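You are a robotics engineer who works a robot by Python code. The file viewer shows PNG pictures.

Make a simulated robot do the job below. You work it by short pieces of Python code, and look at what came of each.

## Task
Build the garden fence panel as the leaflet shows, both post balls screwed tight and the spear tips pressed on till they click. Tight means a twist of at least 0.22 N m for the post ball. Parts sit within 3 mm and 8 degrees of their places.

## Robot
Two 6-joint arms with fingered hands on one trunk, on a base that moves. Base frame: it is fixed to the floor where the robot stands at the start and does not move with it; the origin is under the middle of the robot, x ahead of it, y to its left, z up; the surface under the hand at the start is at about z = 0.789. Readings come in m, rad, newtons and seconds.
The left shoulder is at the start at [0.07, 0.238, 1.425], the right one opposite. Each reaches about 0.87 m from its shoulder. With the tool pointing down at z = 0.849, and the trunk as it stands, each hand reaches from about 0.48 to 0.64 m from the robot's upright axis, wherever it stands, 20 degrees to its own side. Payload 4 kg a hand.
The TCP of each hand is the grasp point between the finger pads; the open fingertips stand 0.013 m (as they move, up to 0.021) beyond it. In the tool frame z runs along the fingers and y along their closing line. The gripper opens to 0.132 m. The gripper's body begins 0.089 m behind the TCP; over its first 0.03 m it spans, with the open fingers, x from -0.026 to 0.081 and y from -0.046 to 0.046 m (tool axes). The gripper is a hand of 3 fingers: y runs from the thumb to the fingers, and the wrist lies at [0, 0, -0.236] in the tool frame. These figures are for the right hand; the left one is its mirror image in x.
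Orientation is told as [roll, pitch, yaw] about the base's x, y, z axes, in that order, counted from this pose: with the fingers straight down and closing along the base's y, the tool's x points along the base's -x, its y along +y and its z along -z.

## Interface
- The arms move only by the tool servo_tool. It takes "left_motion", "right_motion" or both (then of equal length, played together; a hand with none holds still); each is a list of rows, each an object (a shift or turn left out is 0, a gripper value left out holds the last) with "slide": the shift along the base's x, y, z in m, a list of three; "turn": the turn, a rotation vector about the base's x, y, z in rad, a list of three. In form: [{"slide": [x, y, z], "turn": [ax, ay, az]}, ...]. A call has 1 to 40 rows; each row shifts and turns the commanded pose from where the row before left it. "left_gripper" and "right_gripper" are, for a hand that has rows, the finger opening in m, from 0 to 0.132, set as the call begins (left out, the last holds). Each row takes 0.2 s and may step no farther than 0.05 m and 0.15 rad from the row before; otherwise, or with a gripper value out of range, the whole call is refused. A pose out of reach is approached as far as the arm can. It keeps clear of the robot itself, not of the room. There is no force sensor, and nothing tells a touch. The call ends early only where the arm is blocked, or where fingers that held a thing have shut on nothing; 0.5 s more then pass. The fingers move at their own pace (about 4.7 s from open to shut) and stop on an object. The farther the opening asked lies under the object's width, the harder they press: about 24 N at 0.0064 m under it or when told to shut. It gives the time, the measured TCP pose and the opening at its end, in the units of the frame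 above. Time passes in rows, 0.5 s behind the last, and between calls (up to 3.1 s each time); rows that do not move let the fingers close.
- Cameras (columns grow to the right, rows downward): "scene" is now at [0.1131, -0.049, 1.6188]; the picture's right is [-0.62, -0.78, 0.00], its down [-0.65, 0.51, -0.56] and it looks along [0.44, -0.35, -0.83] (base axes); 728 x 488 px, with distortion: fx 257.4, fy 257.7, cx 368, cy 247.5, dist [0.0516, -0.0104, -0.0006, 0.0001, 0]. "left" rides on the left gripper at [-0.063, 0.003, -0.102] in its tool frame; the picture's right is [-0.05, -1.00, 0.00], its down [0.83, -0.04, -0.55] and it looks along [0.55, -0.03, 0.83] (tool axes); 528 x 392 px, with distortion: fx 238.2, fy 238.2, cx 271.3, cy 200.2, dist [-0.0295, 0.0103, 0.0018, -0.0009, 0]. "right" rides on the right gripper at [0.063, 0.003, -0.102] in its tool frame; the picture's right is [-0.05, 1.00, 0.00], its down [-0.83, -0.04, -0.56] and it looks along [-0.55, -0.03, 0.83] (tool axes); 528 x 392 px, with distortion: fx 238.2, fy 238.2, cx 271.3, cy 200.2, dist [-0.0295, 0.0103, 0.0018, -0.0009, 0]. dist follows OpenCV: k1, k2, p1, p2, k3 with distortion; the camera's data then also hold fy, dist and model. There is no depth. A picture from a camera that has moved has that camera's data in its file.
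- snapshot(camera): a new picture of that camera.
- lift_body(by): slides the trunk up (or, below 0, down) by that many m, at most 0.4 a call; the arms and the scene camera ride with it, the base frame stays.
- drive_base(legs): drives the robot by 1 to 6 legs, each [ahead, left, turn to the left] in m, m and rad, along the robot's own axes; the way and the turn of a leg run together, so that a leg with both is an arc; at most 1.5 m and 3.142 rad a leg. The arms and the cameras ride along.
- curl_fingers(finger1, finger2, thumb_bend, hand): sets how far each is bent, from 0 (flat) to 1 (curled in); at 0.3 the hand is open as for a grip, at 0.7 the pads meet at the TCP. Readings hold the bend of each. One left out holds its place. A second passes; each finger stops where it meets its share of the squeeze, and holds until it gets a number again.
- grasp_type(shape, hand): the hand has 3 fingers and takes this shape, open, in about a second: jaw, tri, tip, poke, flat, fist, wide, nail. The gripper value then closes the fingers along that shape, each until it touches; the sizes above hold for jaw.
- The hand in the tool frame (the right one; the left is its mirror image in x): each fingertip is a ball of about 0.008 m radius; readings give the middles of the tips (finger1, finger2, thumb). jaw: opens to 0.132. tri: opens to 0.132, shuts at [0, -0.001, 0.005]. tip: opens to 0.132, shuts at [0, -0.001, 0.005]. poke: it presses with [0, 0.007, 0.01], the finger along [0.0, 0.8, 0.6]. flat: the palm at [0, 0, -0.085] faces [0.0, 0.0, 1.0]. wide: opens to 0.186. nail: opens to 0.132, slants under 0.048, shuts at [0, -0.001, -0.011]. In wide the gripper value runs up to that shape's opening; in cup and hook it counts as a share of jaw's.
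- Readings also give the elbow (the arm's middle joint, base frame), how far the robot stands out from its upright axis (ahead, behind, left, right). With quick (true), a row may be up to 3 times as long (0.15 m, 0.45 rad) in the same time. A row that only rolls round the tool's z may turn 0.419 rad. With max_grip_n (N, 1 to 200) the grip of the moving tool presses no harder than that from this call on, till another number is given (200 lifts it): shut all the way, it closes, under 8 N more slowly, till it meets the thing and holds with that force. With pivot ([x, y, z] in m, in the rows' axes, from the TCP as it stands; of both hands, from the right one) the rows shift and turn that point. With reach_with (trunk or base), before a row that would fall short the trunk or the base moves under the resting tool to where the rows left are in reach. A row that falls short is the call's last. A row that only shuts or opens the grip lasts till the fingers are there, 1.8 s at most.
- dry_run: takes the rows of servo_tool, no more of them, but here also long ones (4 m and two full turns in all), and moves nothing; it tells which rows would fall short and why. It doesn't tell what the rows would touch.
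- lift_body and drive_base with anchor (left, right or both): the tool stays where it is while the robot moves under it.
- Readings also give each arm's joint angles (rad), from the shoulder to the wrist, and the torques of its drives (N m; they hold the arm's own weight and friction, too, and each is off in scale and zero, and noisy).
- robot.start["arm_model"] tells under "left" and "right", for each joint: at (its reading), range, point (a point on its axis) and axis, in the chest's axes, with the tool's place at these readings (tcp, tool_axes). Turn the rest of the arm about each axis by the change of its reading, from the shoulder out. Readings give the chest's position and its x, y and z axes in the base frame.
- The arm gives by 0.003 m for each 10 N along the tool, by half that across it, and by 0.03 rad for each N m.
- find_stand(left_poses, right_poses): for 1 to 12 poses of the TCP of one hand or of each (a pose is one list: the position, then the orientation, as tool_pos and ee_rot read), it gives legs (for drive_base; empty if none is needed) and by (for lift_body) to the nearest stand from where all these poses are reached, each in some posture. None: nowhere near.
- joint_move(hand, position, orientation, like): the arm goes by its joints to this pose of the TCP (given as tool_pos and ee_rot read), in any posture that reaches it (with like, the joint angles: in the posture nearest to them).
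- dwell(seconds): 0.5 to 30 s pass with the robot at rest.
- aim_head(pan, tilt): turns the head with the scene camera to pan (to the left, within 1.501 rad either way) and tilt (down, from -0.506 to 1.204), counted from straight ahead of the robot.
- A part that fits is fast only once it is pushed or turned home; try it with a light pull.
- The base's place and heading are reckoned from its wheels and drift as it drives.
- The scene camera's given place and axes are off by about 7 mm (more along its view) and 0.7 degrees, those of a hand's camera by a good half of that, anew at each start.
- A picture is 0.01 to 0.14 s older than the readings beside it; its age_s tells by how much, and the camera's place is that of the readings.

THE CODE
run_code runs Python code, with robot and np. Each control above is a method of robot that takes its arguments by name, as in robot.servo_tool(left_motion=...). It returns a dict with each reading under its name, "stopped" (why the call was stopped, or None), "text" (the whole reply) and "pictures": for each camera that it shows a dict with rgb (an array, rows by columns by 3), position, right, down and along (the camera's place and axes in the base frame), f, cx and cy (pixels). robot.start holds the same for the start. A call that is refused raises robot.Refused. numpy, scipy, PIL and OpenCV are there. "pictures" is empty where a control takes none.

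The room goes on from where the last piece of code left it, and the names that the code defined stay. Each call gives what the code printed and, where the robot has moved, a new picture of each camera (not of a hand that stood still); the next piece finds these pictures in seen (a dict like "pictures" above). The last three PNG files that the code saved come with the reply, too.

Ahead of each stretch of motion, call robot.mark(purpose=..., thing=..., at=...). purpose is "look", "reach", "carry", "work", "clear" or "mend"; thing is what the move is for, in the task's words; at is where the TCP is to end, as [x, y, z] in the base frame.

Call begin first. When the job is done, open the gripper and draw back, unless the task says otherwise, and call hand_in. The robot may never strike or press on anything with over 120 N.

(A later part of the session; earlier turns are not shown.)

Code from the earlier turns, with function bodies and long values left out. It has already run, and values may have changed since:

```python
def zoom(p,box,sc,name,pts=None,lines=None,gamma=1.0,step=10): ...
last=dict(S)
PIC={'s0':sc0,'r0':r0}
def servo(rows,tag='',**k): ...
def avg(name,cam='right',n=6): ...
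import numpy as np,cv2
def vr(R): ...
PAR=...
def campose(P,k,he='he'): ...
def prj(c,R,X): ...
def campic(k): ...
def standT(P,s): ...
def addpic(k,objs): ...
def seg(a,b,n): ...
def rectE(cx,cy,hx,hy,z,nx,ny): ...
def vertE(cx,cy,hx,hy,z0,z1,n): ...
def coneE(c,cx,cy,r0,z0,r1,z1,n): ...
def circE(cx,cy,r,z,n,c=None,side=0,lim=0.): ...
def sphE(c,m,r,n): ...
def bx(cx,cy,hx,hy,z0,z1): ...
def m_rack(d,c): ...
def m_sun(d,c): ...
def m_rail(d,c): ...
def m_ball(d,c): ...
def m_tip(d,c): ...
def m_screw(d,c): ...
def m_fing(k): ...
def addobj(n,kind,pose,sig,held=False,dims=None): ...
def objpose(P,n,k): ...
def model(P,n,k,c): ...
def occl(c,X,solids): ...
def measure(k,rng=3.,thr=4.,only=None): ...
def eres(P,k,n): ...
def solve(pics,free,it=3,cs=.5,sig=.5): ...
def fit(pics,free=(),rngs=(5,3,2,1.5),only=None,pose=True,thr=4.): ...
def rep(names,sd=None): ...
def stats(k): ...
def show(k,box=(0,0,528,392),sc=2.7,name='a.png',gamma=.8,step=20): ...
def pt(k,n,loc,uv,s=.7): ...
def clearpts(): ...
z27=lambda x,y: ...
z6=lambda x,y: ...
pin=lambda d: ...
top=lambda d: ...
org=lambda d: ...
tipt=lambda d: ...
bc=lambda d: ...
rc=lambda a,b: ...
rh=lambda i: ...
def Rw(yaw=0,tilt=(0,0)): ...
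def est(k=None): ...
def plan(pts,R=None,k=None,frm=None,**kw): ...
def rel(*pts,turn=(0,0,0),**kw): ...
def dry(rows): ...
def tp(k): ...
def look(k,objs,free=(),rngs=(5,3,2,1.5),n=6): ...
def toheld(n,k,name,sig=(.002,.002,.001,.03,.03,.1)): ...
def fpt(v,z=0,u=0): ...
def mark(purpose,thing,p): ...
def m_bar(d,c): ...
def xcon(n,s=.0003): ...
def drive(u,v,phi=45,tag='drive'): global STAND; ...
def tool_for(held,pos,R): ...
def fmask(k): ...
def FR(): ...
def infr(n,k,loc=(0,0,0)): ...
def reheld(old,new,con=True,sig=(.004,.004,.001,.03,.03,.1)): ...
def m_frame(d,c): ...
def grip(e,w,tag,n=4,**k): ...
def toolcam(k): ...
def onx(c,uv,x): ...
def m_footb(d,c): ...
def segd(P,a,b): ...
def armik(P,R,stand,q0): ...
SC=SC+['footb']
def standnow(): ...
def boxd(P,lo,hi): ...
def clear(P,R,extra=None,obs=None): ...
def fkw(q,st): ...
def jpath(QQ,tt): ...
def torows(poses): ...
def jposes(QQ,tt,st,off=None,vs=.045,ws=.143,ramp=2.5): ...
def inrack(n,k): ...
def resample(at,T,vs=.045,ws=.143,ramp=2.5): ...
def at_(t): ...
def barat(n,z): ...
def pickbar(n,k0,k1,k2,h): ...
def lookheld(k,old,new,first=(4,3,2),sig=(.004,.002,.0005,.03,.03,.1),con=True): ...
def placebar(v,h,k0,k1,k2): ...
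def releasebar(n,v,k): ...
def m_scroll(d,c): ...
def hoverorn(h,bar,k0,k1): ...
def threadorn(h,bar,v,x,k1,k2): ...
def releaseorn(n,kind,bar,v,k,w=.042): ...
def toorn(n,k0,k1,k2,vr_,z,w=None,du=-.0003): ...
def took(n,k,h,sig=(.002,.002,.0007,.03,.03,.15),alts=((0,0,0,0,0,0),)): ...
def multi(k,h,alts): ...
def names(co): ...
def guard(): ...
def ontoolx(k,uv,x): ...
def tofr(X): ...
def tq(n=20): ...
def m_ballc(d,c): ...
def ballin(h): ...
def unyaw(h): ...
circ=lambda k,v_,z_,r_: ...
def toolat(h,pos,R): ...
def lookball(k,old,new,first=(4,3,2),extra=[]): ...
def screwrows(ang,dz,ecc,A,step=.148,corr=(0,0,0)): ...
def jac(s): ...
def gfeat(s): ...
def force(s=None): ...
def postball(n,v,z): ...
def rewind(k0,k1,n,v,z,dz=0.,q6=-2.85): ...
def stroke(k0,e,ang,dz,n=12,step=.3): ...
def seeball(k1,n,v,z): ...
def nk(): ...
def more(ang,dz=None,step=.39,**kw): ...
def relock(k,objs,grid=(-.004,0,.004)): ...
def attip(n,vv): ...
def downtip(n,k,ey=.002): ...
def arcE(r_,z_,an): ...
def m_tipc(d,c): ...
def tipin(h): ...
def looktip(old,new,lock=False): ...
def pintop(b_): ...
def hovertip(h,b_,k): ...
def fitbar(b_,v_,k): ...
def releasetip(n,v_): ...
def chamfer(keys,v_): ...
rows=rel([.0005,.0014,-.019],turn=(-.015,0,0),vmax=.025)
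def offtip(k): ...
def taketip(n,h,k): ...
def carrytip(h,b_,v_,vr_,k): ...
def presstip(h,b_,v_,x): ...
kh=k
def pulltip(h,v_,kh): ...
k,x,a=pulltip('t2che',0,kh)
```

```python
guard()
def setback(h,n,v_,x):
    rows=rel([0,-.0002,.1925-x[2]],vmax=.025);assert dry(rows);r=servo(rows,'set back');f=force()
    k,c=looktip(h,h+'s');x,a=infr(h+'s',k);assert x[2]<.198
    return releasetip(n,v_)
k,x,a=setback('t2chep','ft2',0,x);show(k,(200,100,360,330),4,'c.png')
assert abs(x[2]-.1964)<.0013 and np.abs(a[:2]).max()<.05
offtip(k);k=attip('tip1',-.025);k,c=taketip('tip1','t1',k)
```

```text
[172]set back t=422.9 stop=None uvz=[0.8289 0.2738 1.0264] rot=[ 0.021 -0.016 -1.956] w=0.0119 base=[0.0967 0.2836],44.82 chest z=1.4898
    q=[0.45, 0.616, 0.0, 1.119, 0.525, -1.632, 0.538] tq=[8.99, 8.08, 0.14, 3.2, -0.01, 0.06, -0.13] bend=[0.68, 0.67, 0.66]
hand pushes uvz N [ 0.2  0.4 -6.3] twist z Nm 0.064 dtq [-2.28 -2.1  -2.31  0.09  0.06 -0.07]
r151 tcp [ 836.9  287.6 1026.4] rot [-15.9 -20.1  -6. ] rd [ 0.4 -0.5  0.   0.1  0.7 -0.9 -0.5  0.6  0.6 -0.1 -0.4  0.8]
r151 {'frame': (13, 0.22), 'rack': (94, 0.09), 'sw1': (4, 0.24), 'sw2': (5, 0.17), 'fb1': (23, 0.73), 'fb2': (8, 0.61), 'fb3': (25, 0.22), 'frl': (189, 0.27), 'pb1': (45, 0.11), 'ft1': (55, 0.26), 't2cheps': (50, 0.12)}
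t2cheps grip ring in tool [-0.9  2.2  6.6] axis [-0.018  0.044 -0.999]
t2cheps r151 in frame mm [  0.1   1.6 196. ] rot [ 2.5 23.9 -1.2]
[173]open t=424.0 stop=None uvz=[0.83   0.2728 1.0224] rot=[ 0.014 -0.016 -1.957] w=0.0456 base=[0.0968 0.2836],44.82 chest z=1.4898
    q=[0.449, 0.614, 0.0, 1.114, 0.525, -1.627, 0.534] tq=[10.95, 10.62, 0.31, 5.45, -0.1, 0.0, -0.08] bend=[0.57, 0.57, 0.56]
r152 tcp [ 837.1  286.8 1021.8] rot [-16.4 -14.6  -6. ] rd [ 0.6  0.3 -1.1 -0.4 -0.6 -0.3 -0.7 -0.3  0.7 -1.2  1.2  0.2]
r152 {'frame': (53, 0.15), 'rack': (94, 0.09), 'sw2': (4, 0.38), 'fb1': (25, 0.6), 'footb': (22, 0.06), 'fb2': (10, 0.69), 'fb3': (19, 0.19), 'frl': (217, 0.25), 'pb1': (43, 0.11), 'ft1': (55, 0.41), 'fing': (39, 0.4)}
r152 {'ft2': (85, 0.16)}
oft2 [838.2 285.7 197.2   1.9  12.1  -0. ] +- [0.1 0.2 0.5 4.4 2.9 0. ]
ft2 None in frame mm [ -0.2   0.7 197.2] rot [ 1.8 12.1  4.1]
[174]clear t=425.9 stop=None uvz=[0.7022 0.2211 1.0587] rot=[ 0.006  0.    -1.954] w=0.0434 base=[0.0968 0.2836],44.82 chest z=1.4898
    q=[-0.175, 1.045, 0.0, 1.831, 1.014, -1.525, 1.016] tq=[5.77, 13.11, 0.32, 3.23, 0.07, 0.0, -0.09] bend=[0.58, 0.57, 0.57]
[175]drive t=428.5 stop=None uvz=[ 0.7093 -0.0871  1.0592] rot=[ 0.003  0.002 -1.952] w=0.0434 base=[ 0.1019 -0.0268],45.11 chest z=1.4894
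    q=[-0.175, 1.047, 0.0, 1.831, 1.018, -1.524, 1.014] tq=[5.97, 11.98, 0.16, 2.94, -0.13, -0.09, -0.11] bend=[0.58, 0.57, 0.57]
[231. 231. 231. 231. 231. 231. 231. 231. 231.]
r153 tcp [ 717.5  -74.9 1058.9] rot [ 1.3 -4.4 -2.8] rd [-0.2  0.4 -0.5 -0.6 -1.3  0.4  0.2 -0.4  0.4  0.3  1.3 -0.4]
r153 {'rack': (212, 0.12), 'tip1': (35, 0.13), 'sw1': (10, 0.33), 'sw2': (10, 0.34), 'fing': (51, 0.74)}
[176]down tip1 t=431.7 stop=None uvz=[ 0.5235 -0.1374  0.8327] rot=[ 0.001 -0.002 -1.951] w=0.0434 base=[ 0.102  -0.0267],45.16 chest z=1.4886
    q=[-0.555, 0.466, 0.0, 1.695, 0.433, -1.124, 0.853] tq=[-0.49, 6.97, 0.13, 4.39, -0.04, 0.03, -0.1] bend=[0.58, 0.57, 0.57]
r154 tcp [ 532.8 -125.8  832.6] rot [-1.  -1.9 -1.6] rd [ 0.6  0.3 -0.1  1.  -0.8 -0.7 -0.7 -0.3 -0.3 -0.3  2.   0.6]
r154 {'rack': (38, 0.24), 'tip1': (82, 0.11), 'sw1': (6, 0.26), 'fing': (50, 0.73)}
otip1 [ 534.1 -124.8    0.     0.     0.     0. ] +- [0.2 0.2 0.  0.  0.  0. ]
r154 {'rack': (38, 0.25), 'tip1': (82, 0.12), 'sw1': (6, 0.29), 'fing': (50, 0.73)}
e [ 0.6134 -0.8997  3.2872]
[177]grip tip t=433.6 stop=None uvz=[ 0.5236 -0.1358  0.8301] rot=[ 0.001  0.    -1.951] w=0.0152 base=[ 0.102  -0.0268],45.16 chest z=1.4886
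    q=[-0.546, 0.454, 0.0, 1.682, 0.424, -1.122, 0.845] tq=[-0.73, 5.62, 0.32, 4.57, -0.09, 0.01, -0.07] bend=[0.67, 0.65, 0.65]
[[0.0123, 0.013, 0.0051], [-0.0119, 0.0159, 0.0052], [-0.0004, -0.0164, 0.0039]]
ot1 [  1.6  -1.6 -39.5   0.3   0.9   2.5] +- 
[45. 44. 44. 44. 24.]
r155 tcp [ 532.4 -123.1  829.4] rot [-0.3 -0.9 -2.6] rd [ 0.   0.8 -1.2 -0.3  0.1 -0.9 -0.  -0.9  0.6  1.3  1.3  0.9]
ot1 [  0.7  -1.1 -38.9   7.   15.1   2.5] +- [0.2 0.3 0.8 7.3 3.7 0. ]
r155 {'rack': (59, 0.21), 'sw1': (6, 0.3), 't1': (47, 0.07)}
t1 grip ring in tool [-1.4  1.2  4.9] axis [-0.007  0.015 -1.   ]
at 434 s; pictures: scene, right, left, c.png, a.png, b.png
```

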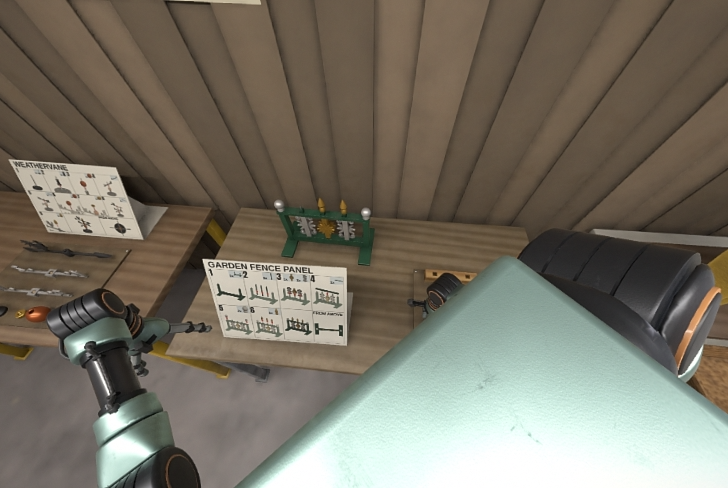

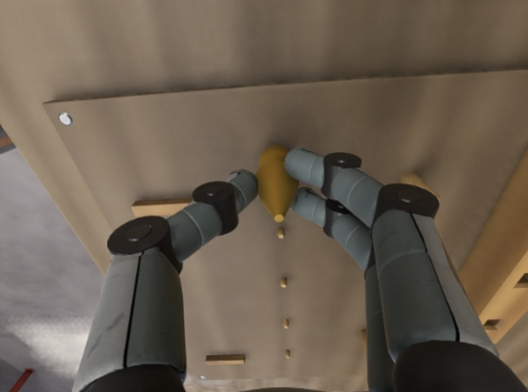

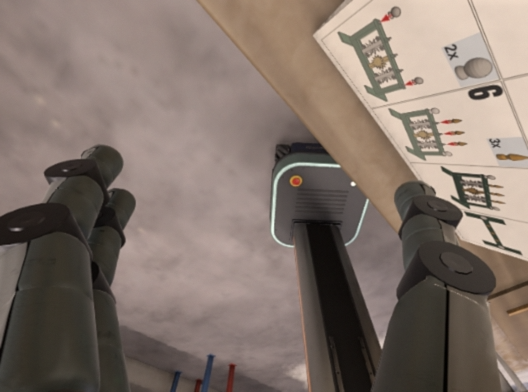

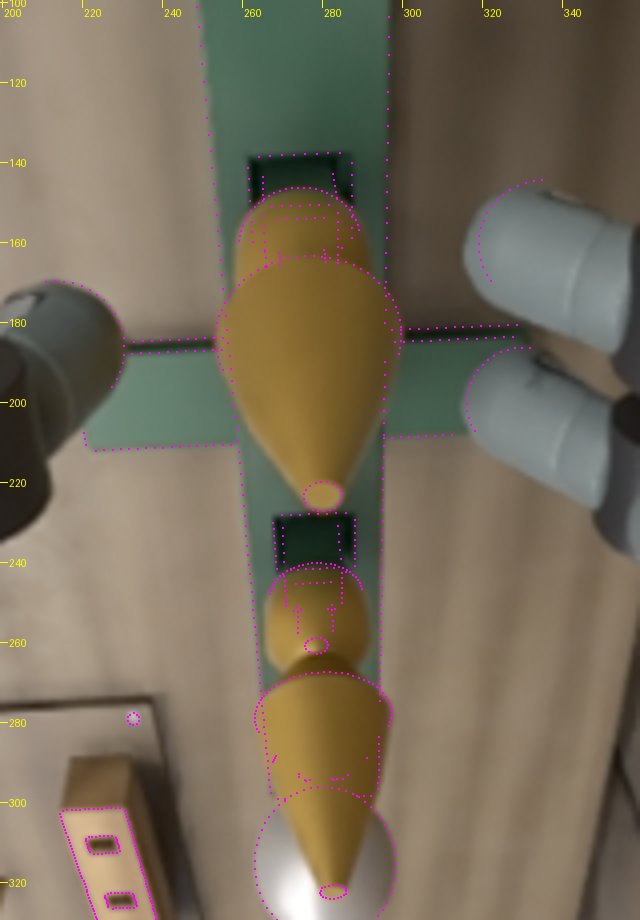

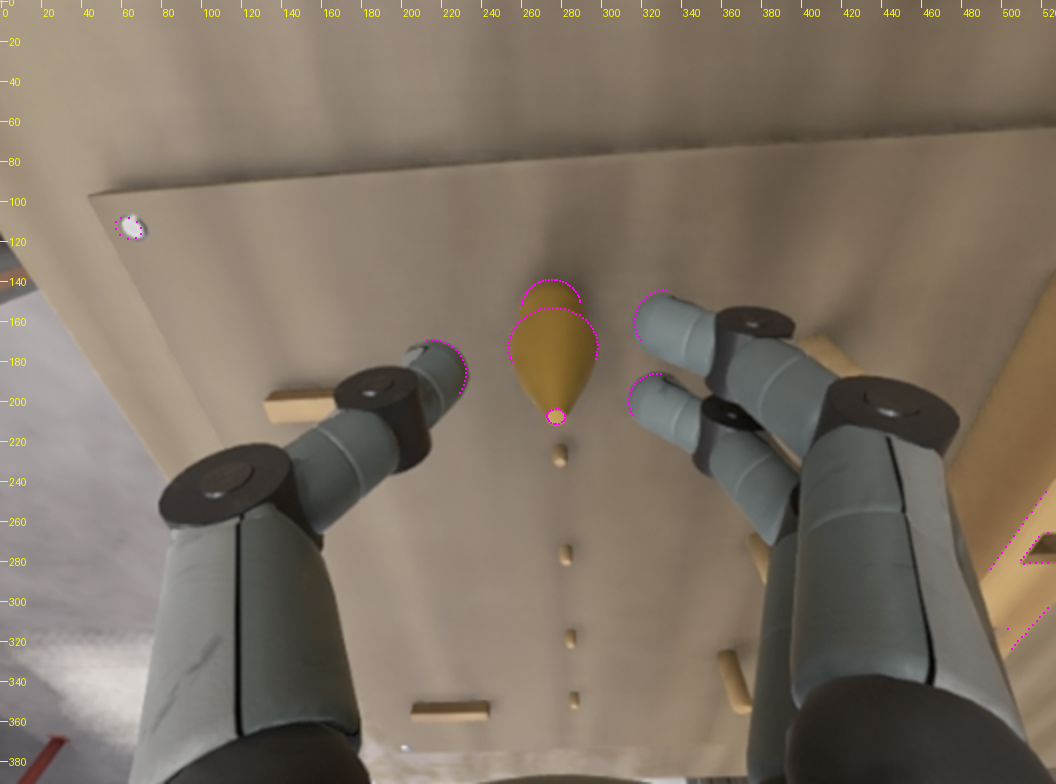

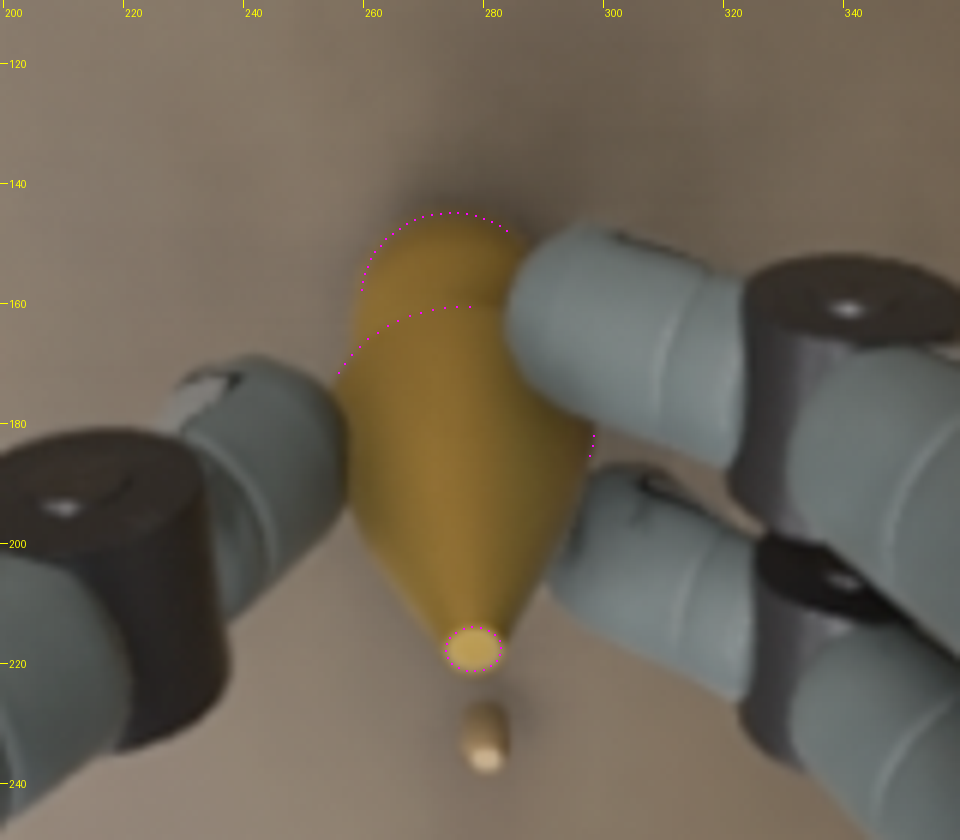

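```python
guard()
mark('carry','spear tip',fpt(.08,.25));c0=tipin('t1')
r=servo(rel([0,0,.007],vmax=.03),'ease up');print(r['right_fingertips']);k,c=looktip('t1','t1a')
assert np.abs(c-c0)[:2].max()<.0008
k,x,a=carrytip('t1a','fb3',.08,.365,k)
```

```text
t1 grip ring in tool [-1.4  1.2  4.9] axis [-0.007  0.015 -1.   ]
[178]ease up t=434.5 stop=None uvz=[ 0.5221 -0.1354  0.8375] rot=[ 0.002  0.    -1.951] w=0.0151 base=[ 0.102  -0.0267],45.16 chest z=1.4886
    q=[-0.562, 0.468, 0.0, 1.716, 0.429, -1.138, 0.862] tq=[-0.47, 5.86, 0.2, 4.52, 0.0, 0.06, -0.1] bend=[0.68, 0.66, 0.65]
[[0.0126, 0.0121, 0.0032], [-0.0123, 0.0149, 0.0054], [0.0, -0.0145, 0.0025]]
r156 tcp [ 531.5 -122.9  837.1] rot [-0.3 -1.4 -3.4] rd [ 0.2  0.1 -0.6 -0.3  0.5  0.1 -0.2 -0.2  0.2  1.2  0.6 -0.1]
r156 {'rack': (70, 0.16), 'sw1': (5, 0.25), 't1a': (45, 0.15)}
t1a grip ring in tool [-1.4  1.9  4.6] axis [-0.018  0.033 -0.999]
t1a grip ring in tool [-1.4  1.9  4.6] axis [-0.018  0.033 -0.999]
[179]lift t=438.2 stop=None uvz=[ 0.7374 -0.0459  1.0697] rot=[-0.001  0.001 -1.942] w=0.0144 base=[ 0.102  -0.0267],45.16 chest z=1.4891
    q=[0.084, 0.819, 0.0, 1.7, 0.829, -1.742, 0.876] tq=[7.11, 11.57, 0.12, 4.57, -0.1, -0.09, -0.05] bend=[0.68, 0.66, 0.65]
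[[0.0122, 0.0122, 0.0054], [-0.0123, 0.0149, 0.0054], [-0.0006, -0.0147, 0.0045]]
r157 tcp [ 745.7  -33.3 1069.3] rot [0.  1.7 7. ] rd [ 1.1  0.4 -0.7 -0.9  0.6 -0.6 -1.3 -0.5  1.2  0.4 -0.3  0.4]
r157 {'rack': (104, 0.15), 'sw1': (9, 0.44), 'sw2': (7, 0.26), 't1ab': (41, 0.07)}
t1ab grip ring in tool [-0.7  1.5  3.8] axis [ 0.009  0.024 -1.   ]
[180]drive t=441.2 stop=None uvz=[0.7373 0.3413 1.0693] rot=[-0.001 -0.001 -1.942] w=0.0144 base=[0.1028 0.3614],44.82 chest z=1.4906
    q=[0.08, 0.82, 0.0, 1.702, 0.833, -1.74, 0.88] tq=[7.1, 11.57, 0.21, 4.76, 0.02, 0.06, -0.03] bend=[0.68, 0.66, 0.65]
[146. 264. 257. 324. 413. 341. 222. 203. 196.]
r158 tcp [ 743.9  354.  1068.8] rot [-1.9  0.9  7.3] rd [ 0.1  0.1 -0.9 -0.8 -0.1 -0.3 -0.1 -0.1 -0.2 -0.3 -0.8  0.3]
r158 {'frame': (267, 0.32), 'rack': (87, 0.21), 'sw2': (5, 0.67), 'fb1': (2, 1.05), 'footb': (8, 1.25), 'fb2': (9, 0.64), 'fb3': (62, 0.64), 'frl': (134, 0.26), 'pb1': (45, 0.13), 'pb2': (23, 0.31), 'ft1': (2, 0.44), 't1ac': (45, 0.15)}
r158 tcp [ 743.9  354.  1068.8] rot [-1.8  0.8  7.4] rd [ 0.1  0.1 -0.8 -0.8 -0.2 -0.3 -0.1 -0.1 -0.2 -0.2 -0.9  0.3]
r158 {'frame': (248, 0.26), 'rack': (87, 0.23), 'sw2': (3, 0.34), 'fb1': (2, 1.07), 'footb': (3, 0.26), 'fb2': (8, 0.57), 'fb3': (41, 0.34), 'frl': (129, 0.24), 'pb1': (43, 0.12), 'pb2': (23, 0.24), 'ft1': (2, 0.44), 't1ac': (44, 0.09)}
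t1ac grip ring in tool [-0.9  1.5  4.2] axis [ 0.009  0.023 -1.   ]
pin [  0.0033  80.3751 208.3896] 61
[181]hover tip t=443.0 stop=None uvz=[0.8324 0.352  1.0391] rot=[ 0.025  0.011 -1.952] w=0.0143 base=[0.1028 0.3614],44.82 chest z=1.4882
    q=[0.403, 0.656, 0.0, 1.21, 0.597, -1.653, 0.572] tq=[11.02, 11.09, 0.26, 5.53, 0.0, 0.11, -0.05] bend=[0.69, 0.67, 0.65]
[[0.0118, 0.0111, 0.0042], [-0.0113, 0.0135, 0.0043], [0.0003, -0.0167, 0.0044]]
r159 tcp [ 838.6  366.2 1038.8] rot [  9.5 -24.1  -1.9] rd [ 0.6  0.4 -0.4 -1.4  0.8 -0.  -0.7 -0.5  0.4 -1.8  0.5 -0.1]
r159 {'frame': (150, 0.18), 'rack': (88, 0.13), 'sw2': (4, 0.44), 'fb1': (14, 0.61), 'footb': (13, 0.17), 'fb2': (17, 0.37), 'fb3': (19, 0.68), 'frl': (218, 0.22), 'pb1': (41, 0.15), 'pb2': (24, 0.63), 'ft1': (32, 0.29), 'ft2': (55, 0.21), 't1ach': (52, 0.12)}
t1ach grip ring in tool [-1.1  1.   4.7] axis [-0.008  0.004 -1.   ]
t1ach r159 in frame mm [  1.7  80.7 210.3] rot [ 17.4 -20.5   4.8]
pin [  0.0033  80.3751 208.3896]
at 443 s; pictures: scene, right, left, a.png, b.png
```

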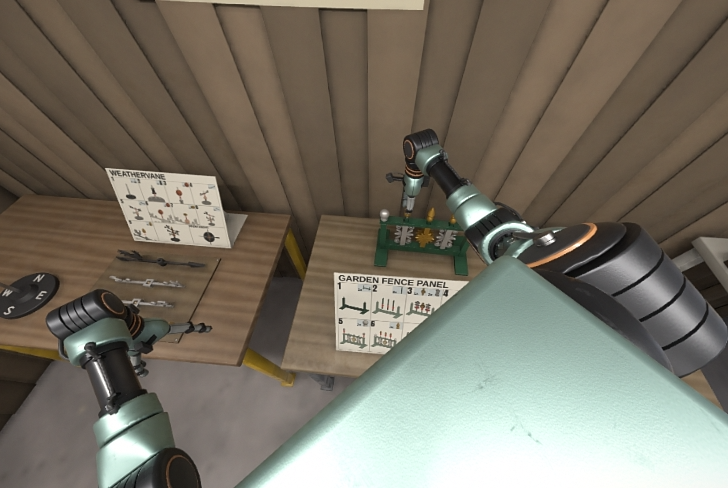

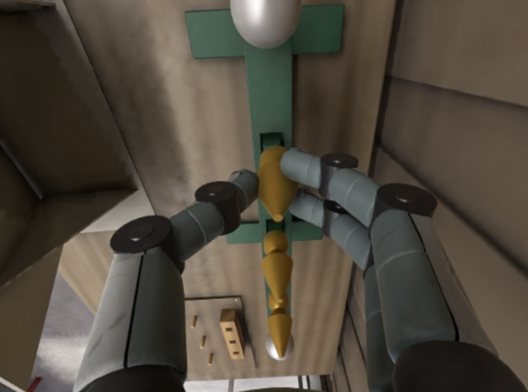

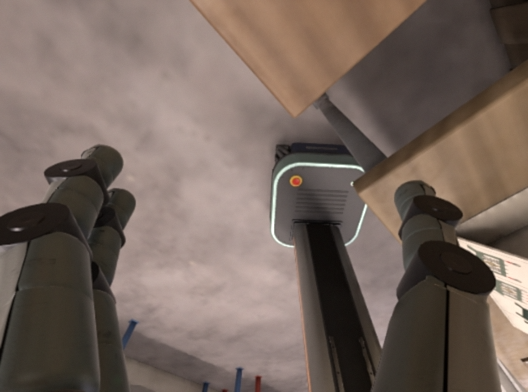

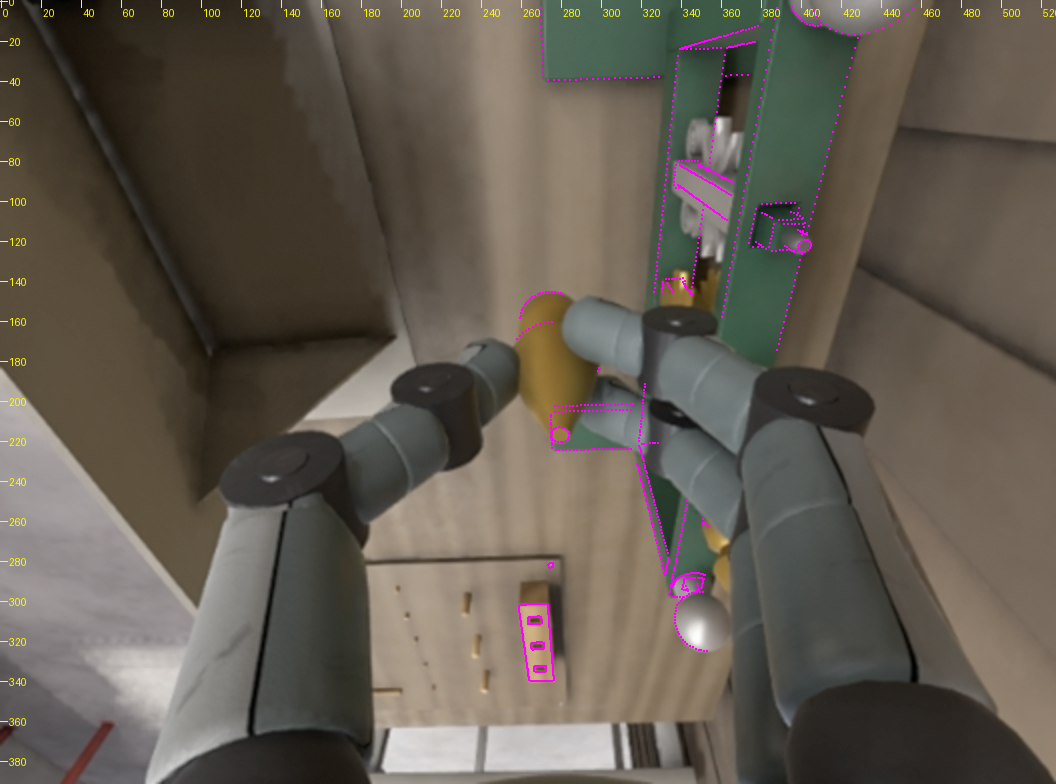

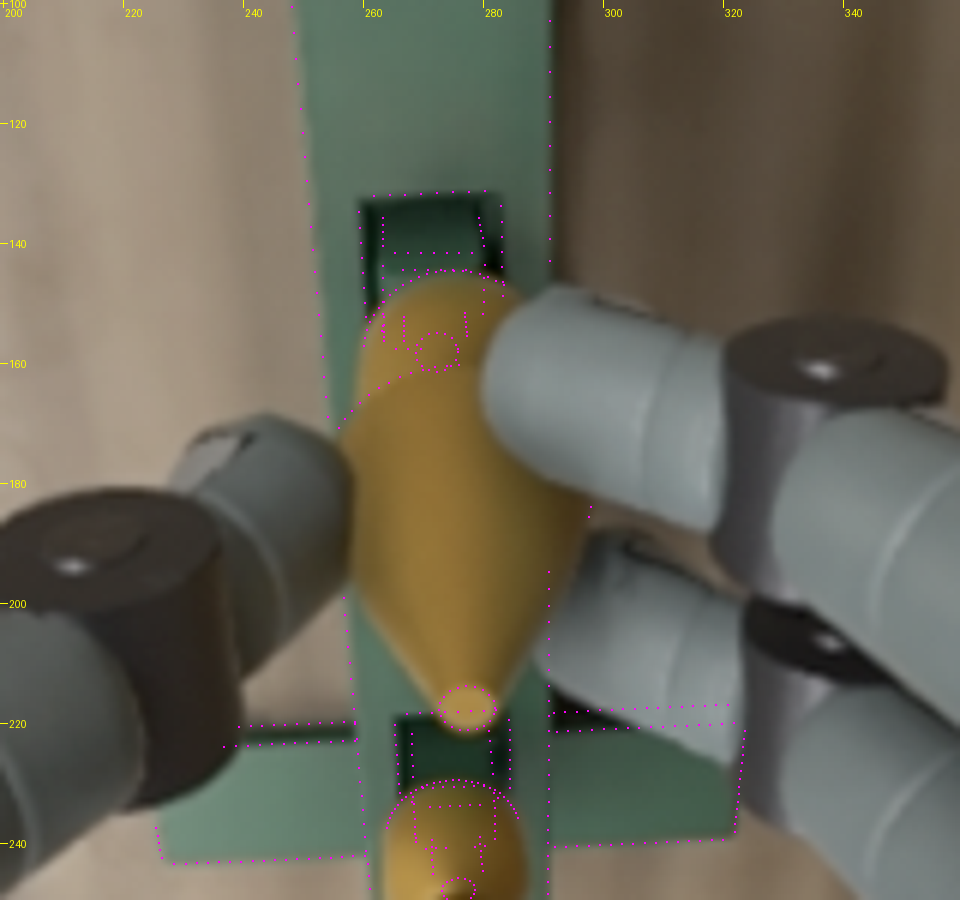

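```python
guard()
kh=k;k,x,a,f=presstip('t1ach','fb3',.08,x+[0,.0003,0])
assert x[2]<.1973 and f[2]<-26 and last['stopped'] is None and abs(tipin('t1ache')[0])<.003
k,x,a=pulltip('t1ache',.08,kh)
```

```text
[182]tip on pin t=444.1 stop=None uvz=[0.8291 0.3528 1.0326] rot=[ 0.027  0.01  -1.952] w=0.0143 base=[0.1027 0.3614],44.82 chest z=1.4886
    q=[0.394, 0.648, 0.0, 1.204, 0.588, -1.635, 0.571] tq=[9.03, 9.24, 0.19, 4.25, -0.05, -0.07, -0.04] bend=[0.69, 0.67, 0.65]
hand pushes uvz N [-0.3  0.  -3.8] twist z Nm -0.021 dtq [-1.69 -1.34 -1.14  0.03 -0.1   0.02]
r160 tcp [ 835.8  366.9 1031.4] rot [  9.8 -25.9  -2. ] rd [ 0.6  0.5 -2.  -0.1  1.  -0.3 -0.7 -0.5 -0.9 -0.3 -1.   0.3]
r160 {'frame': (154, 0.17), 'rack': (87, 0.08), 'sw2': (4, 0.46), 'fb1': (15, 0.71), 'footb': (16, 0.27), 'fb2': (24, 0.44), 'fb3': (16, 0.61), 'frl': (212, 0.24), 'pb1': (44, 0.12), 'pb2': (21, 0.62), 'ft1': (30, 0.36), 'ft2': (57, 0.2), 't1achd': (49, 0.13)}
t1achd grip ring in tool [-1.3  0.9  4.8] axis [ 0.004 -0.012 -1.   ]
t1achd r160 in frame mm [ -0.5  80.8 202.8] rot [  5.8 -37.6   4.4]
[183]press t=446.3 stop=None uvz=[0.8298 0.3554 1.0227] rot=[ 0.04   0.014 -1.956] w=0.0168 base=[0.1027 0.3614],44.82 chest z=1.4894
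    q=[0.408, 0.628, 0.0, 1.154, 0.565, -1.595, 0.555] tq=[-1.69, 1.06, 0.71, -3.12, 0.15, -0.16, -0.15] bend=[0.69, 0.67, 0.65]
[[0.0118, 0.0111, 0.0042], [-0.0124, 0.0149, 0.0032], [0.0003, -0.0136, 0.0021]]
hand pushes uvz N [  0.    1.1 -30.1] twist z Nm 0.087 dtq [-12.58  -9.36  -8.57   0.23  -0.19  -0.09]
r161 tcp [ 835.9  368.1 1022.9] rot [ 13.1 -38.4  -7. ] rd [ 0.3 -0.3  0.4 -0.7  1.5 -0.5 -0.4  0.4  0.7 -1.7 -0.2  0.4]
r161 {'frame': (162, 0.19), 'rack': (87, 0.12), 'sw2': (3, 0.39), 'fb1': (15, 0.41), 'footb': (19, 0.25), 'fb2': (20, 0.57), 'fb3': (4, 0.7), 'frl': (202, 0.25), 'pb1': (41, 0.18), 'pb2': (16, 0.39), 'ft1': (27, 0.4), 'ft2': (57, 0.26), 't1ache': (30, 0.22)}
t1ache grip ring in tool [-1.1  1.1  4.2] axis [ 0.05   0.013 -0.999]
t1ache r161 in frame mm [ -0.7  80.7 195. ] rot [-37.2 -25.5  -1.4]
t1ache grip ring in tool [-1.1  1.1  4.2] axis [ 0.05   0.013 -0.999]
[184]light pull t=448.5 stop=None uvz=[0.8318 0.3547 1.0378] rot=[ 0.019  0.011 -1.958] w=0.0142 base=[0.1027 0.3614],44.82 chest z=1.4893
    q=[0.405, 0.653, 0.0, 1.21, 0.593, -1.656, 0.578] tq=[11.78, 10.4, 0.11, 5.29, -0.06, 0.01, -0.05] bend=[0.69, 0.66, 0.66]
hand pushes uvz N [-0.1  0.2  1.5] twist z Nm -0.014 dtq [ 0.97 -0.18 -0.1   0.02 -0.01  0.01]
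r162 tcp [ 836.9  367.6 1038.1] rot [ 10.  -19.2  -7.6] rd [-0.2 -0.5  0.5 -0.8 -0.2  0.2  0.2  0.6 -1.   0.6  0.4 -0.2]
r162 {'frame': (146, 0.14), 'rack': (87, 0.12), 'sw2': (5, 0.54), 'fb1': (11, 0.4), 'footb': (12, 0.18), 'fb2': (21, 0.51), 'fb3': (18, 0.58), 'frl': (210, 0.18), 'pb1': (40, 0.1), 'pb2': (23, 0.57), 'ft1': (29, 0.38), 'ft2': (56, 0.2), 't1achep': (48, 0.15)}
t1achep grip ring in tool [-1.1  2.1  4.1] axis [ 0.012  0.033 -0.999]
t1achep r162 in frame mm [ -0.1  81.4 210.2] rot [-2.2 14.1 -0.9]
at 449 s; pictures: scene, b.png, a.png
```

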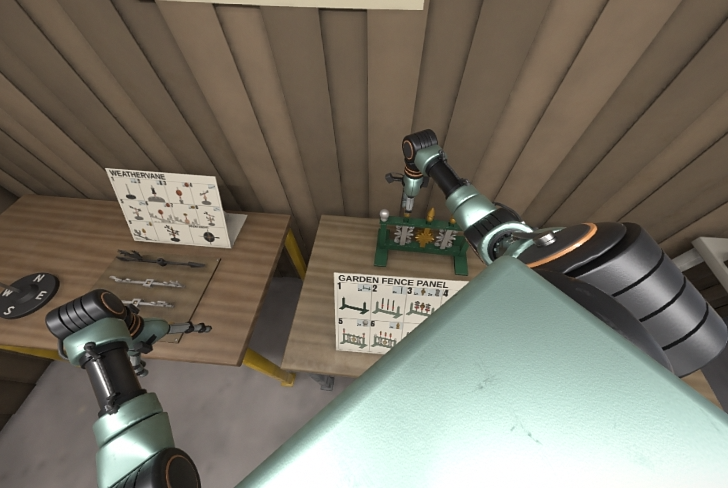

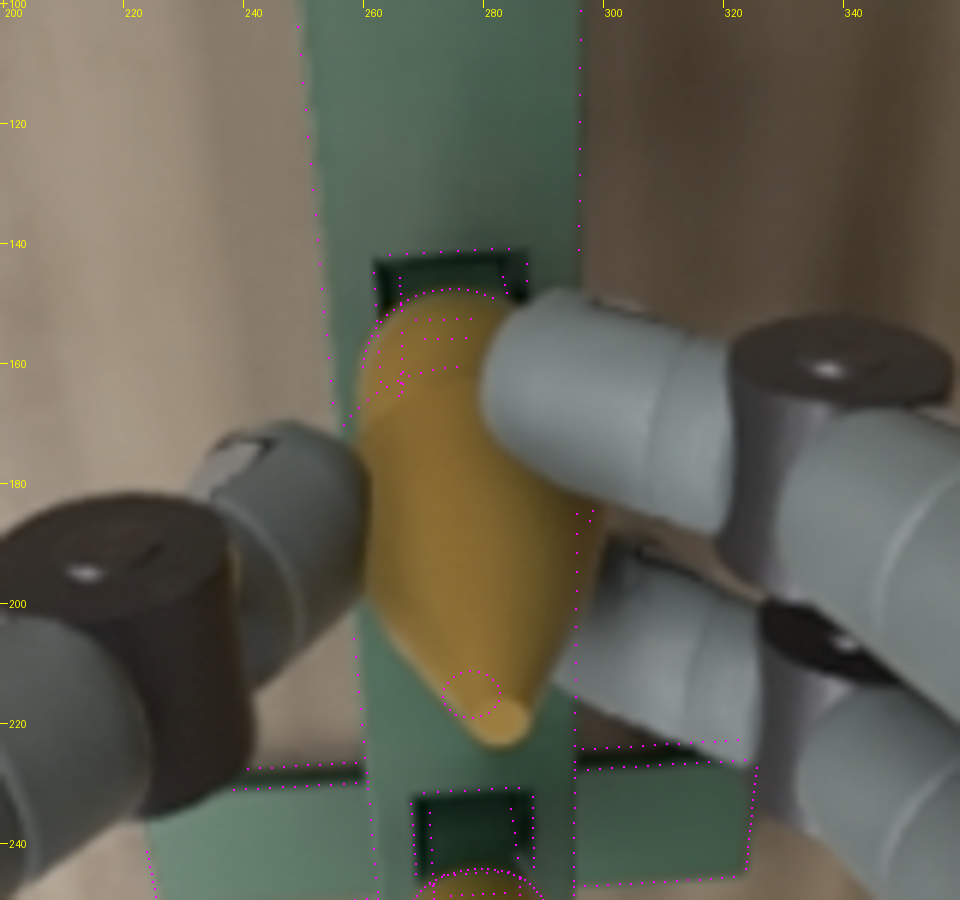

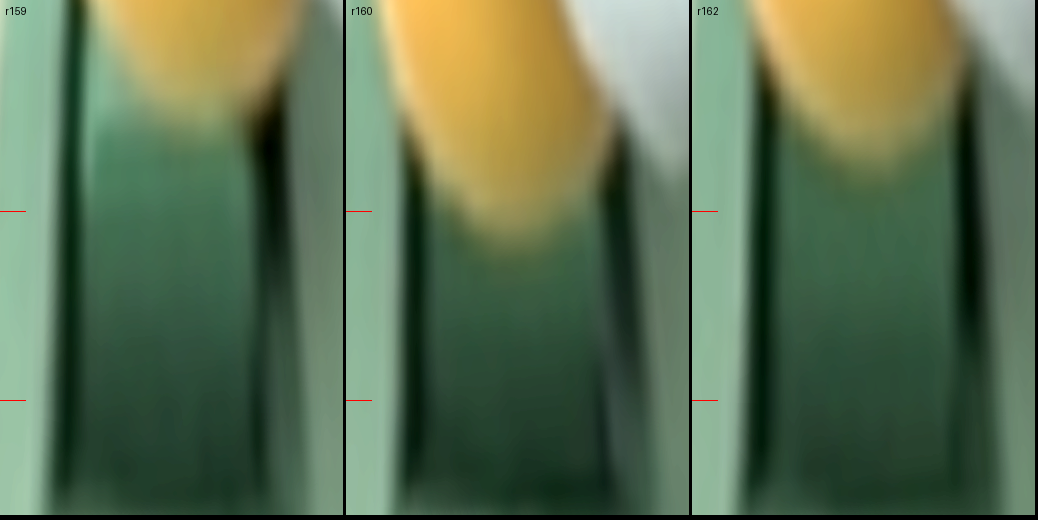

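```python
guard()
k,x,a=setback('t1achep','ft3',.08,x);show(k)
```

```text
[185]set back t=449.7 stop=None uvz=[0.8312 0.3539 1.0248] rot=[ 0.024  0.011 -1.957] w=0.0144 base=[0.1028 0.3614],44.82 chest z=1.4892
    q=[0.401, 0.637, 0.0, 1.175, 0.578, -1.618, 0.564] tq=[7.49, 8.27, 0.47, 2.65, 0.11, 0.04, -0.09] bend=[0.69, 0.66, 0.66]
hand pushes uvz N [-0.1  0.7 -8.4] twist z Nm 0.024 dtq [-3.31 -2.23 -2.77  0.19  0.02 -0.03]
r163 tcp [ 836.1  367.6 1024.8] rot [ 10.9 -24.5  -7.2] rd [-0.4  0.4 -0.  -0.  -0.4 -0.8  0.4 -0.4 -0.1 -1.8  1.2  0.9]
r163 {'frame': (153, 0.15), 'rack': (87, 0.11), 'sw2': (4, 0.43), 'fb1': (10, 0.48), 'footb': (19, 0.28), 'fb2': (22, 0.45), 'fb3': (8, 0.83), 'frl': (204, 0.25), 'pb1': (38, 0.09), 'pb2': (25, 0.57), 'ft1': (28, 0.38), 'ft2': (56, 0.21), 't1acheps': (46, 0.09)}
t1acheps grip ring in tool [-1.5  2.1  4.3] axis [ 0.009  0.033 -0.999]
t1acheps r163 in frame mm [ -0.7  81.1 196.7] rot [ 2.1  8.5 -0.6]
[186]open t=451.1 stop=None uvz=[0.8301 0.3535 1.0209] rot=[ 0.018  0.01  -1.959] w=0.0446 base=[0.1027 0.3614],44.82 chest z=1.4892
    q=[0.4, 0.635, 0.0, 1.168, 0.579, -1.613, 0.562] tq=[11.0, 10.45, 0.17, 4.75, -0.12, -0.03, -0.1] bend=[0.57, 0.57, 0.57]
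r164 tcp [ 835.7  366.7 1020.5] rot [ 10.5 -17.9  -7.5] rd [ 0.1 -0.2 -0.7  0.5  0.2  0.2 -0.2  0.2  0.9 -1.2 -1.  -0.2]
r164 {'frame': (168, 0.17), 'rack': (87, 0.1), 'sw2': (5, 0.67), 'fb1': (8, 1.07), 'footb': (33, 0.17), 'fb2': (21, 0.38), 'fb3': (12, 0.65), 'frl': (241, 0.28), 'pb1': (43, 0.13), 'pb2': (29, 0.88), 'ft1': (30, 0.38), 'ft2': (57, 0.24), 'fing': (47, 0.75)}
r164 {'ft3': (78, 0.15)}
oft3 [838.6 365.4 195.9  13.    1.9  -0. ] +- [0.1 0.2 0.6 4.9 2.8 0. ]
ft3 None in frame mm [ -0.1  80.4 195.9] rot [13.   1.9  4.1]
at 451 s; pictures: scene, right, b.png, a.png
```

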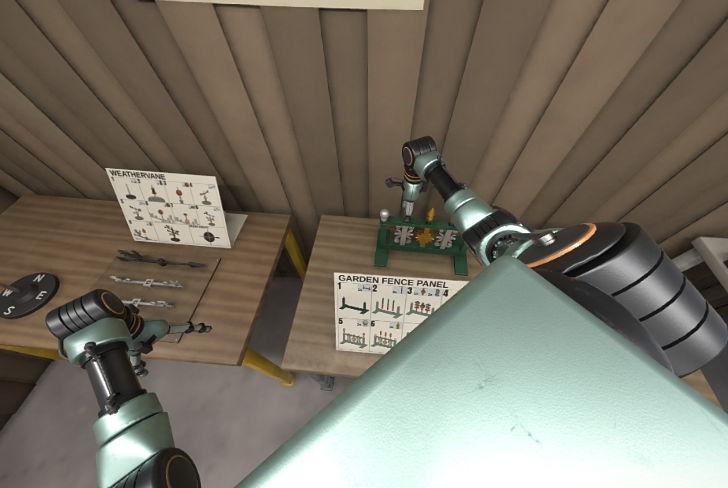

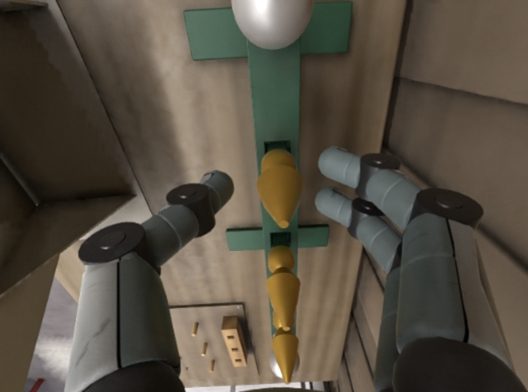

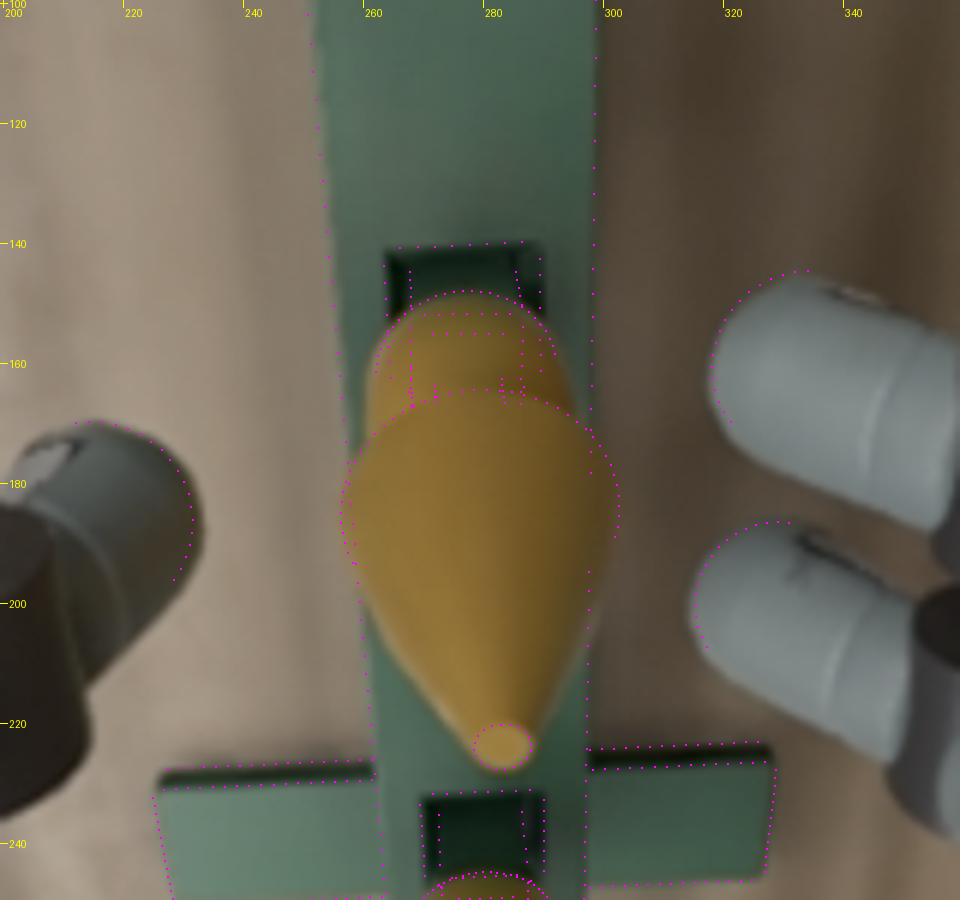

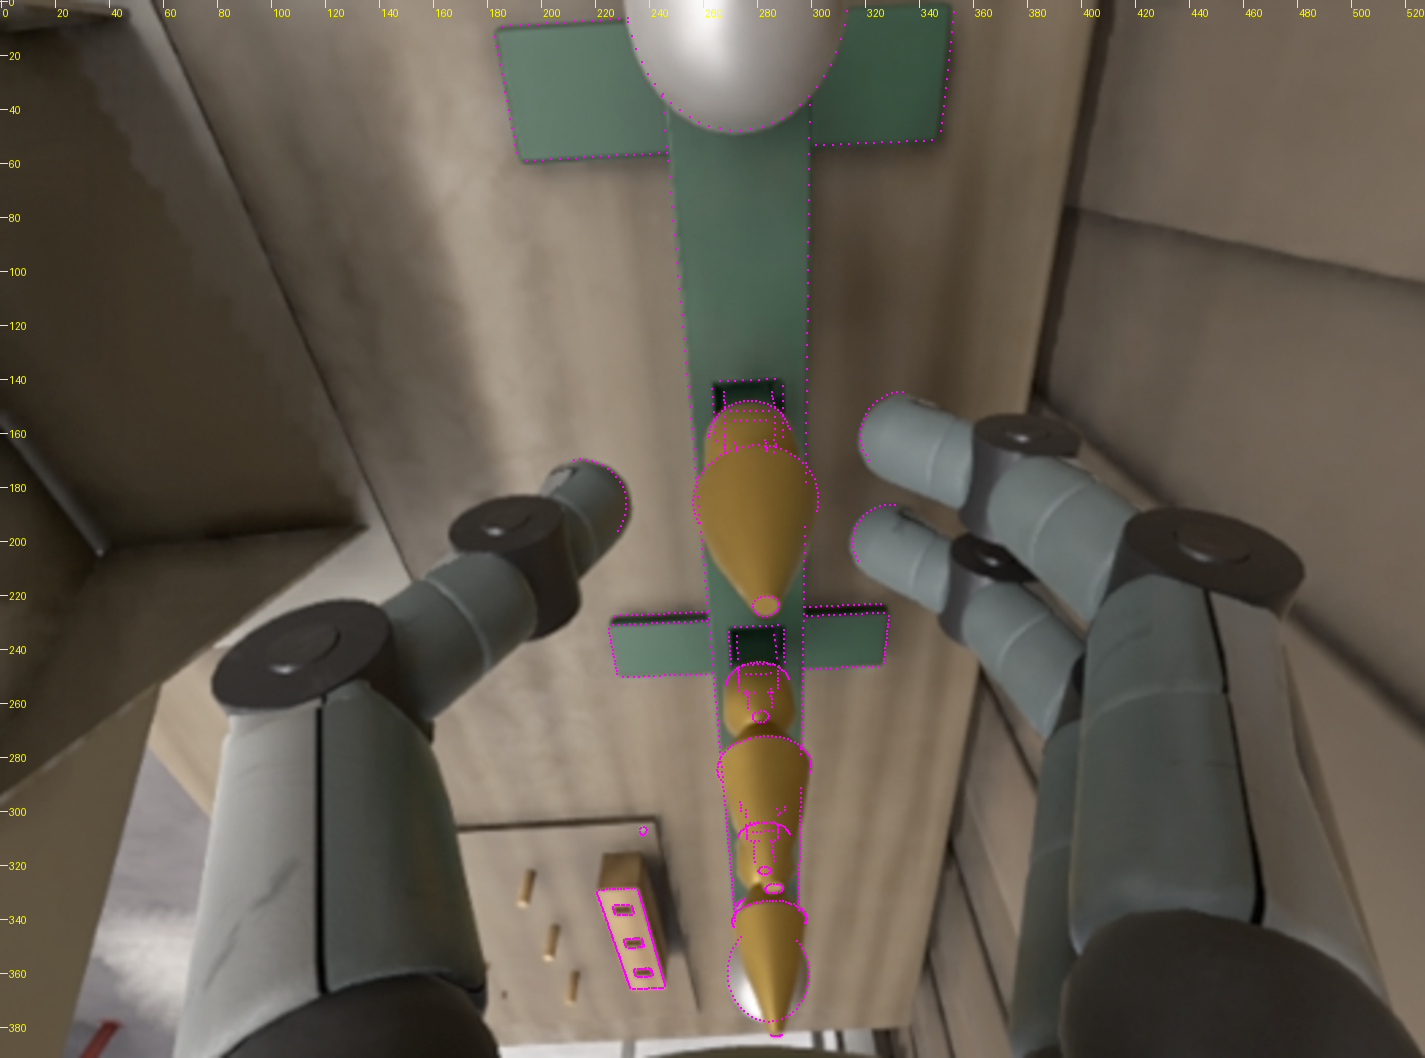

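```python
guard()
p,A=est(k);g=np.array([.70,.285,1.13]);mark('clear','garden fence panel',g)
print(armik(g,Rw(1.52),standnow(),last['right_joint angles'])[:3])
rows=plan([np.r_[p[:2],1.09],g],Rw(1.52),k,tspan=(.25,1),blend=.02);assert dry(rows);servo(rows,'draw back',right_gripper=.132)
k=nk();SC+=['fs1','fs2','fsun'];look(k,SC+['fing'],rngs=(4,3,2,1.5),n=10)
sd=fit([k,'r164'],['oft1','oft2','oft3','opb1','opb2','ofrl'],rngs=(2,1.5))
sd=fit([k],['ofs1','ofs2','ofsun'],rngs=(2,1.5),pose=False)
for n in['ft1','ft2','ft3','pb1','pb2','frl','fs1','fsun','fs2']: infr(n,None)
stats(k);show(k,(110,90,430,290),5);zoom(PIC[k],(110,90,430,290),5,'b.png',gamma=.8,step=50)
avg('sF','scene',n=10);zoom(PIC['sF'],(320,170,500,360),6,'c.png',gamma=.8,step=50)
```

```text
(array([-0.3733,  1.5157,  0.    ,  1.9772,  1.3754, -1.2576, -0.31  ]), np.float64(0.029248238799065154), np.float64(0.2908418367848371))
right hand would fall short: row 14, 15, 16 (row 14: the arm can't take that pose from this posture; short by 0.015 m and 0.122 rad; the last pose is in reach with the trunk moved by -0.3 m; with reach_with the robot looks for a place from which the rows are in reach)
right fingertips at the last pose, as now bent (base frame): [[0.748, 0.031, 1.125], [0.77, 0.021, 1.125], [0.734, -0.029, 1.126]]
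Traceback (most recent call last):
  File "code158", line 4, in <module>
    rows=plan([np.r_[p[:2],1.09],g],Rw(1.52),k,tspan=(.25,1),blend=.02);assert dry(rows);servo(rows,'draw back',right_gripper=.132)
                                                                               ~~~^^^^^^
AssertionError
at 451 s; pictures: scene
```

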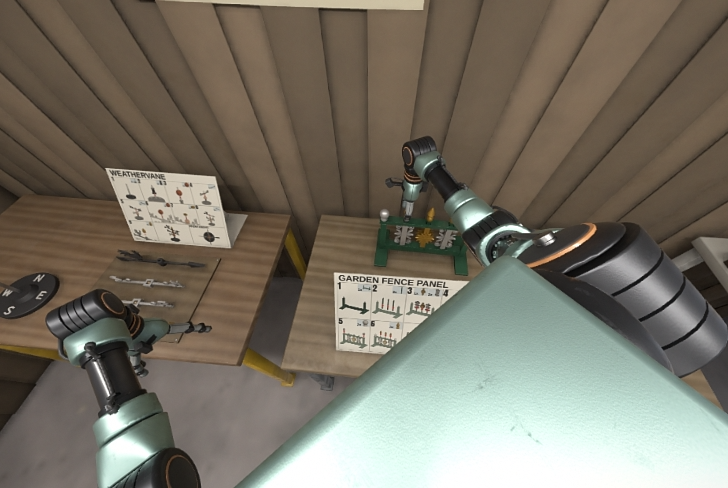

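```python
guard()
p,A=est(k);g=np.array([.705,.318,1.10]);mark('clear','garden fence panel',g)
print(armik(g,Rw(1.45),standnow(),last['right_joint angles'])[:3])
rows=plan([np.r_[p[:2],1.09],g],Rw(1.45),k,tspan=(.27,1),blend=.015);assert dry(rows);servo(rows,'draw back',right_gripper=.132)
k=nk();SC.extend(['fs1','fs2','fsun']);look(k,SC+['fing'],rngs=(4,3,2,1.5),n=10)
sd=fit([k,'r164'],['oft1','oft2','oft3','opb1','opb2','ofrl'],rngs=(2,1.5))
sd=fit([k],['ofs1','ofs2','ofsun'],rngs=(2,1.5),pose=False)
for n in['ft1','ft2','ft3','pb1','pb2','frl','fs1','fsun','fs2']: infr(n,None)
stats(k);show(k,(110,90,430,290),5);zoom(PIC[k],(110,90,430,290),5,'b.png',gamma=.8,step=50)
avg('sF','scene',n=10);zoom(PIC['sF'],(320,170,500,360),6,'c.png',gamma=.8,step=50)
```

```text
(array([-0.1765,  1.1597,  0.    ,  1.9147,  1.1281, -1.5399, -0.3481]), np.float64(5.120740705988078e-06), np.float64(0.240052806771821))
[187]draw back t=454.9 stop=None uvz=[0.6992 0.3047 1.1001] rot=[-0.001  0.001 -0.5  ] w=0.1316 base=[0.1028 0.3614],44.82 chest z=1.4892
    q=[-0.204, 1.206, 0.0, 1.929, 1.161, -1.503, -0.326] tq=[6.13, 13.18, -0.07, 2.31, -0.02, -0.07, 0.0] bend=[0.3, 0.3, 0.3]
r165 tcp [ 706.3  318.8 1099.5] rot [   0.1    3.3 1447.1] rd [ 0.2  0.8 -1.  -1.   1.1 -0.8 -0.2 -1.   0.5 -1.   0.2  0.7]
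r165 {'frame': (412, 0.29), 'rack': (42, 0.15), 'sw2': (5, 0.37), 'fb1': (28, 0.35), 'footb': (81, 0.11), 'fb2': (35, 0.44), 'fb3': (29, 0.42), 'frl': (252, 0.32), 'pb1': (34, 0.21), 'pb2': (39, 0.08), 'ft1': (39, 0.45), 'ft2': (38, 0.38), 'ft3': (39, 0.3), 'fs1': (46, 0.18), 'fs2': (47, 0.73), 'fsun': (13, 0.75), 'fing': (53, 0.74)}
ft1 None in frame mm [  0.6 -80.3 196.2] rot [3.4 4.  4.1]
ft2 None in frame mm [  0.1  -0.1 196.4] rot [5.6 7.2 4.1]
ft3 None in frame mm [  0.3  80.1 196.1] rot [10.3  0.1  4.1]
pb1 None in frame mm [   0.1 -160.1  180.2] rot [0.2 2.  4.1]
pb2 None in frame mm [  0.1 159.5 180.5] rot [5.6 0.9 4.1]
frl None in frame mm [  0.8  -0.  179.4] rot [ -0.1 -21.8   0.9]
fs1 None in frame mm [  0.5 -79.6  38.3] rot [  1.2   2.1 -15.3]
fsun None in frame mm [-0.4 -0.8 38.2] rot [  4.   -4.8 -50.8]
fs2 None in frame mm [-0.1 80.1 38.6] rot [ 4.6 -6.1 67.8]
r165 {'frame': (417, 0.29), 'rack': (43, 0.24), 'sw2': (4, 0.38), 'fb1': (27, 0.36), 'footb': (80, 0.13), 'fb2': (34, 0.28), 'fb3': (30, 0.54), 'frl': (252, 0.27), 'pb1': (33, 0.15), 'pb2': (39, 0.18), 'ft1': (39, 0.08), 'ft2': (37, 0.11), 'ft3': (39, 0.13), 'fs1': (55, 0.08), 'fs2': (56, 0.16), 'fsun': (21, 0.18), 'fing': (53, 0.74)}
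at 455 s; pictures: scene, right, a.png, b.png, c.png
```

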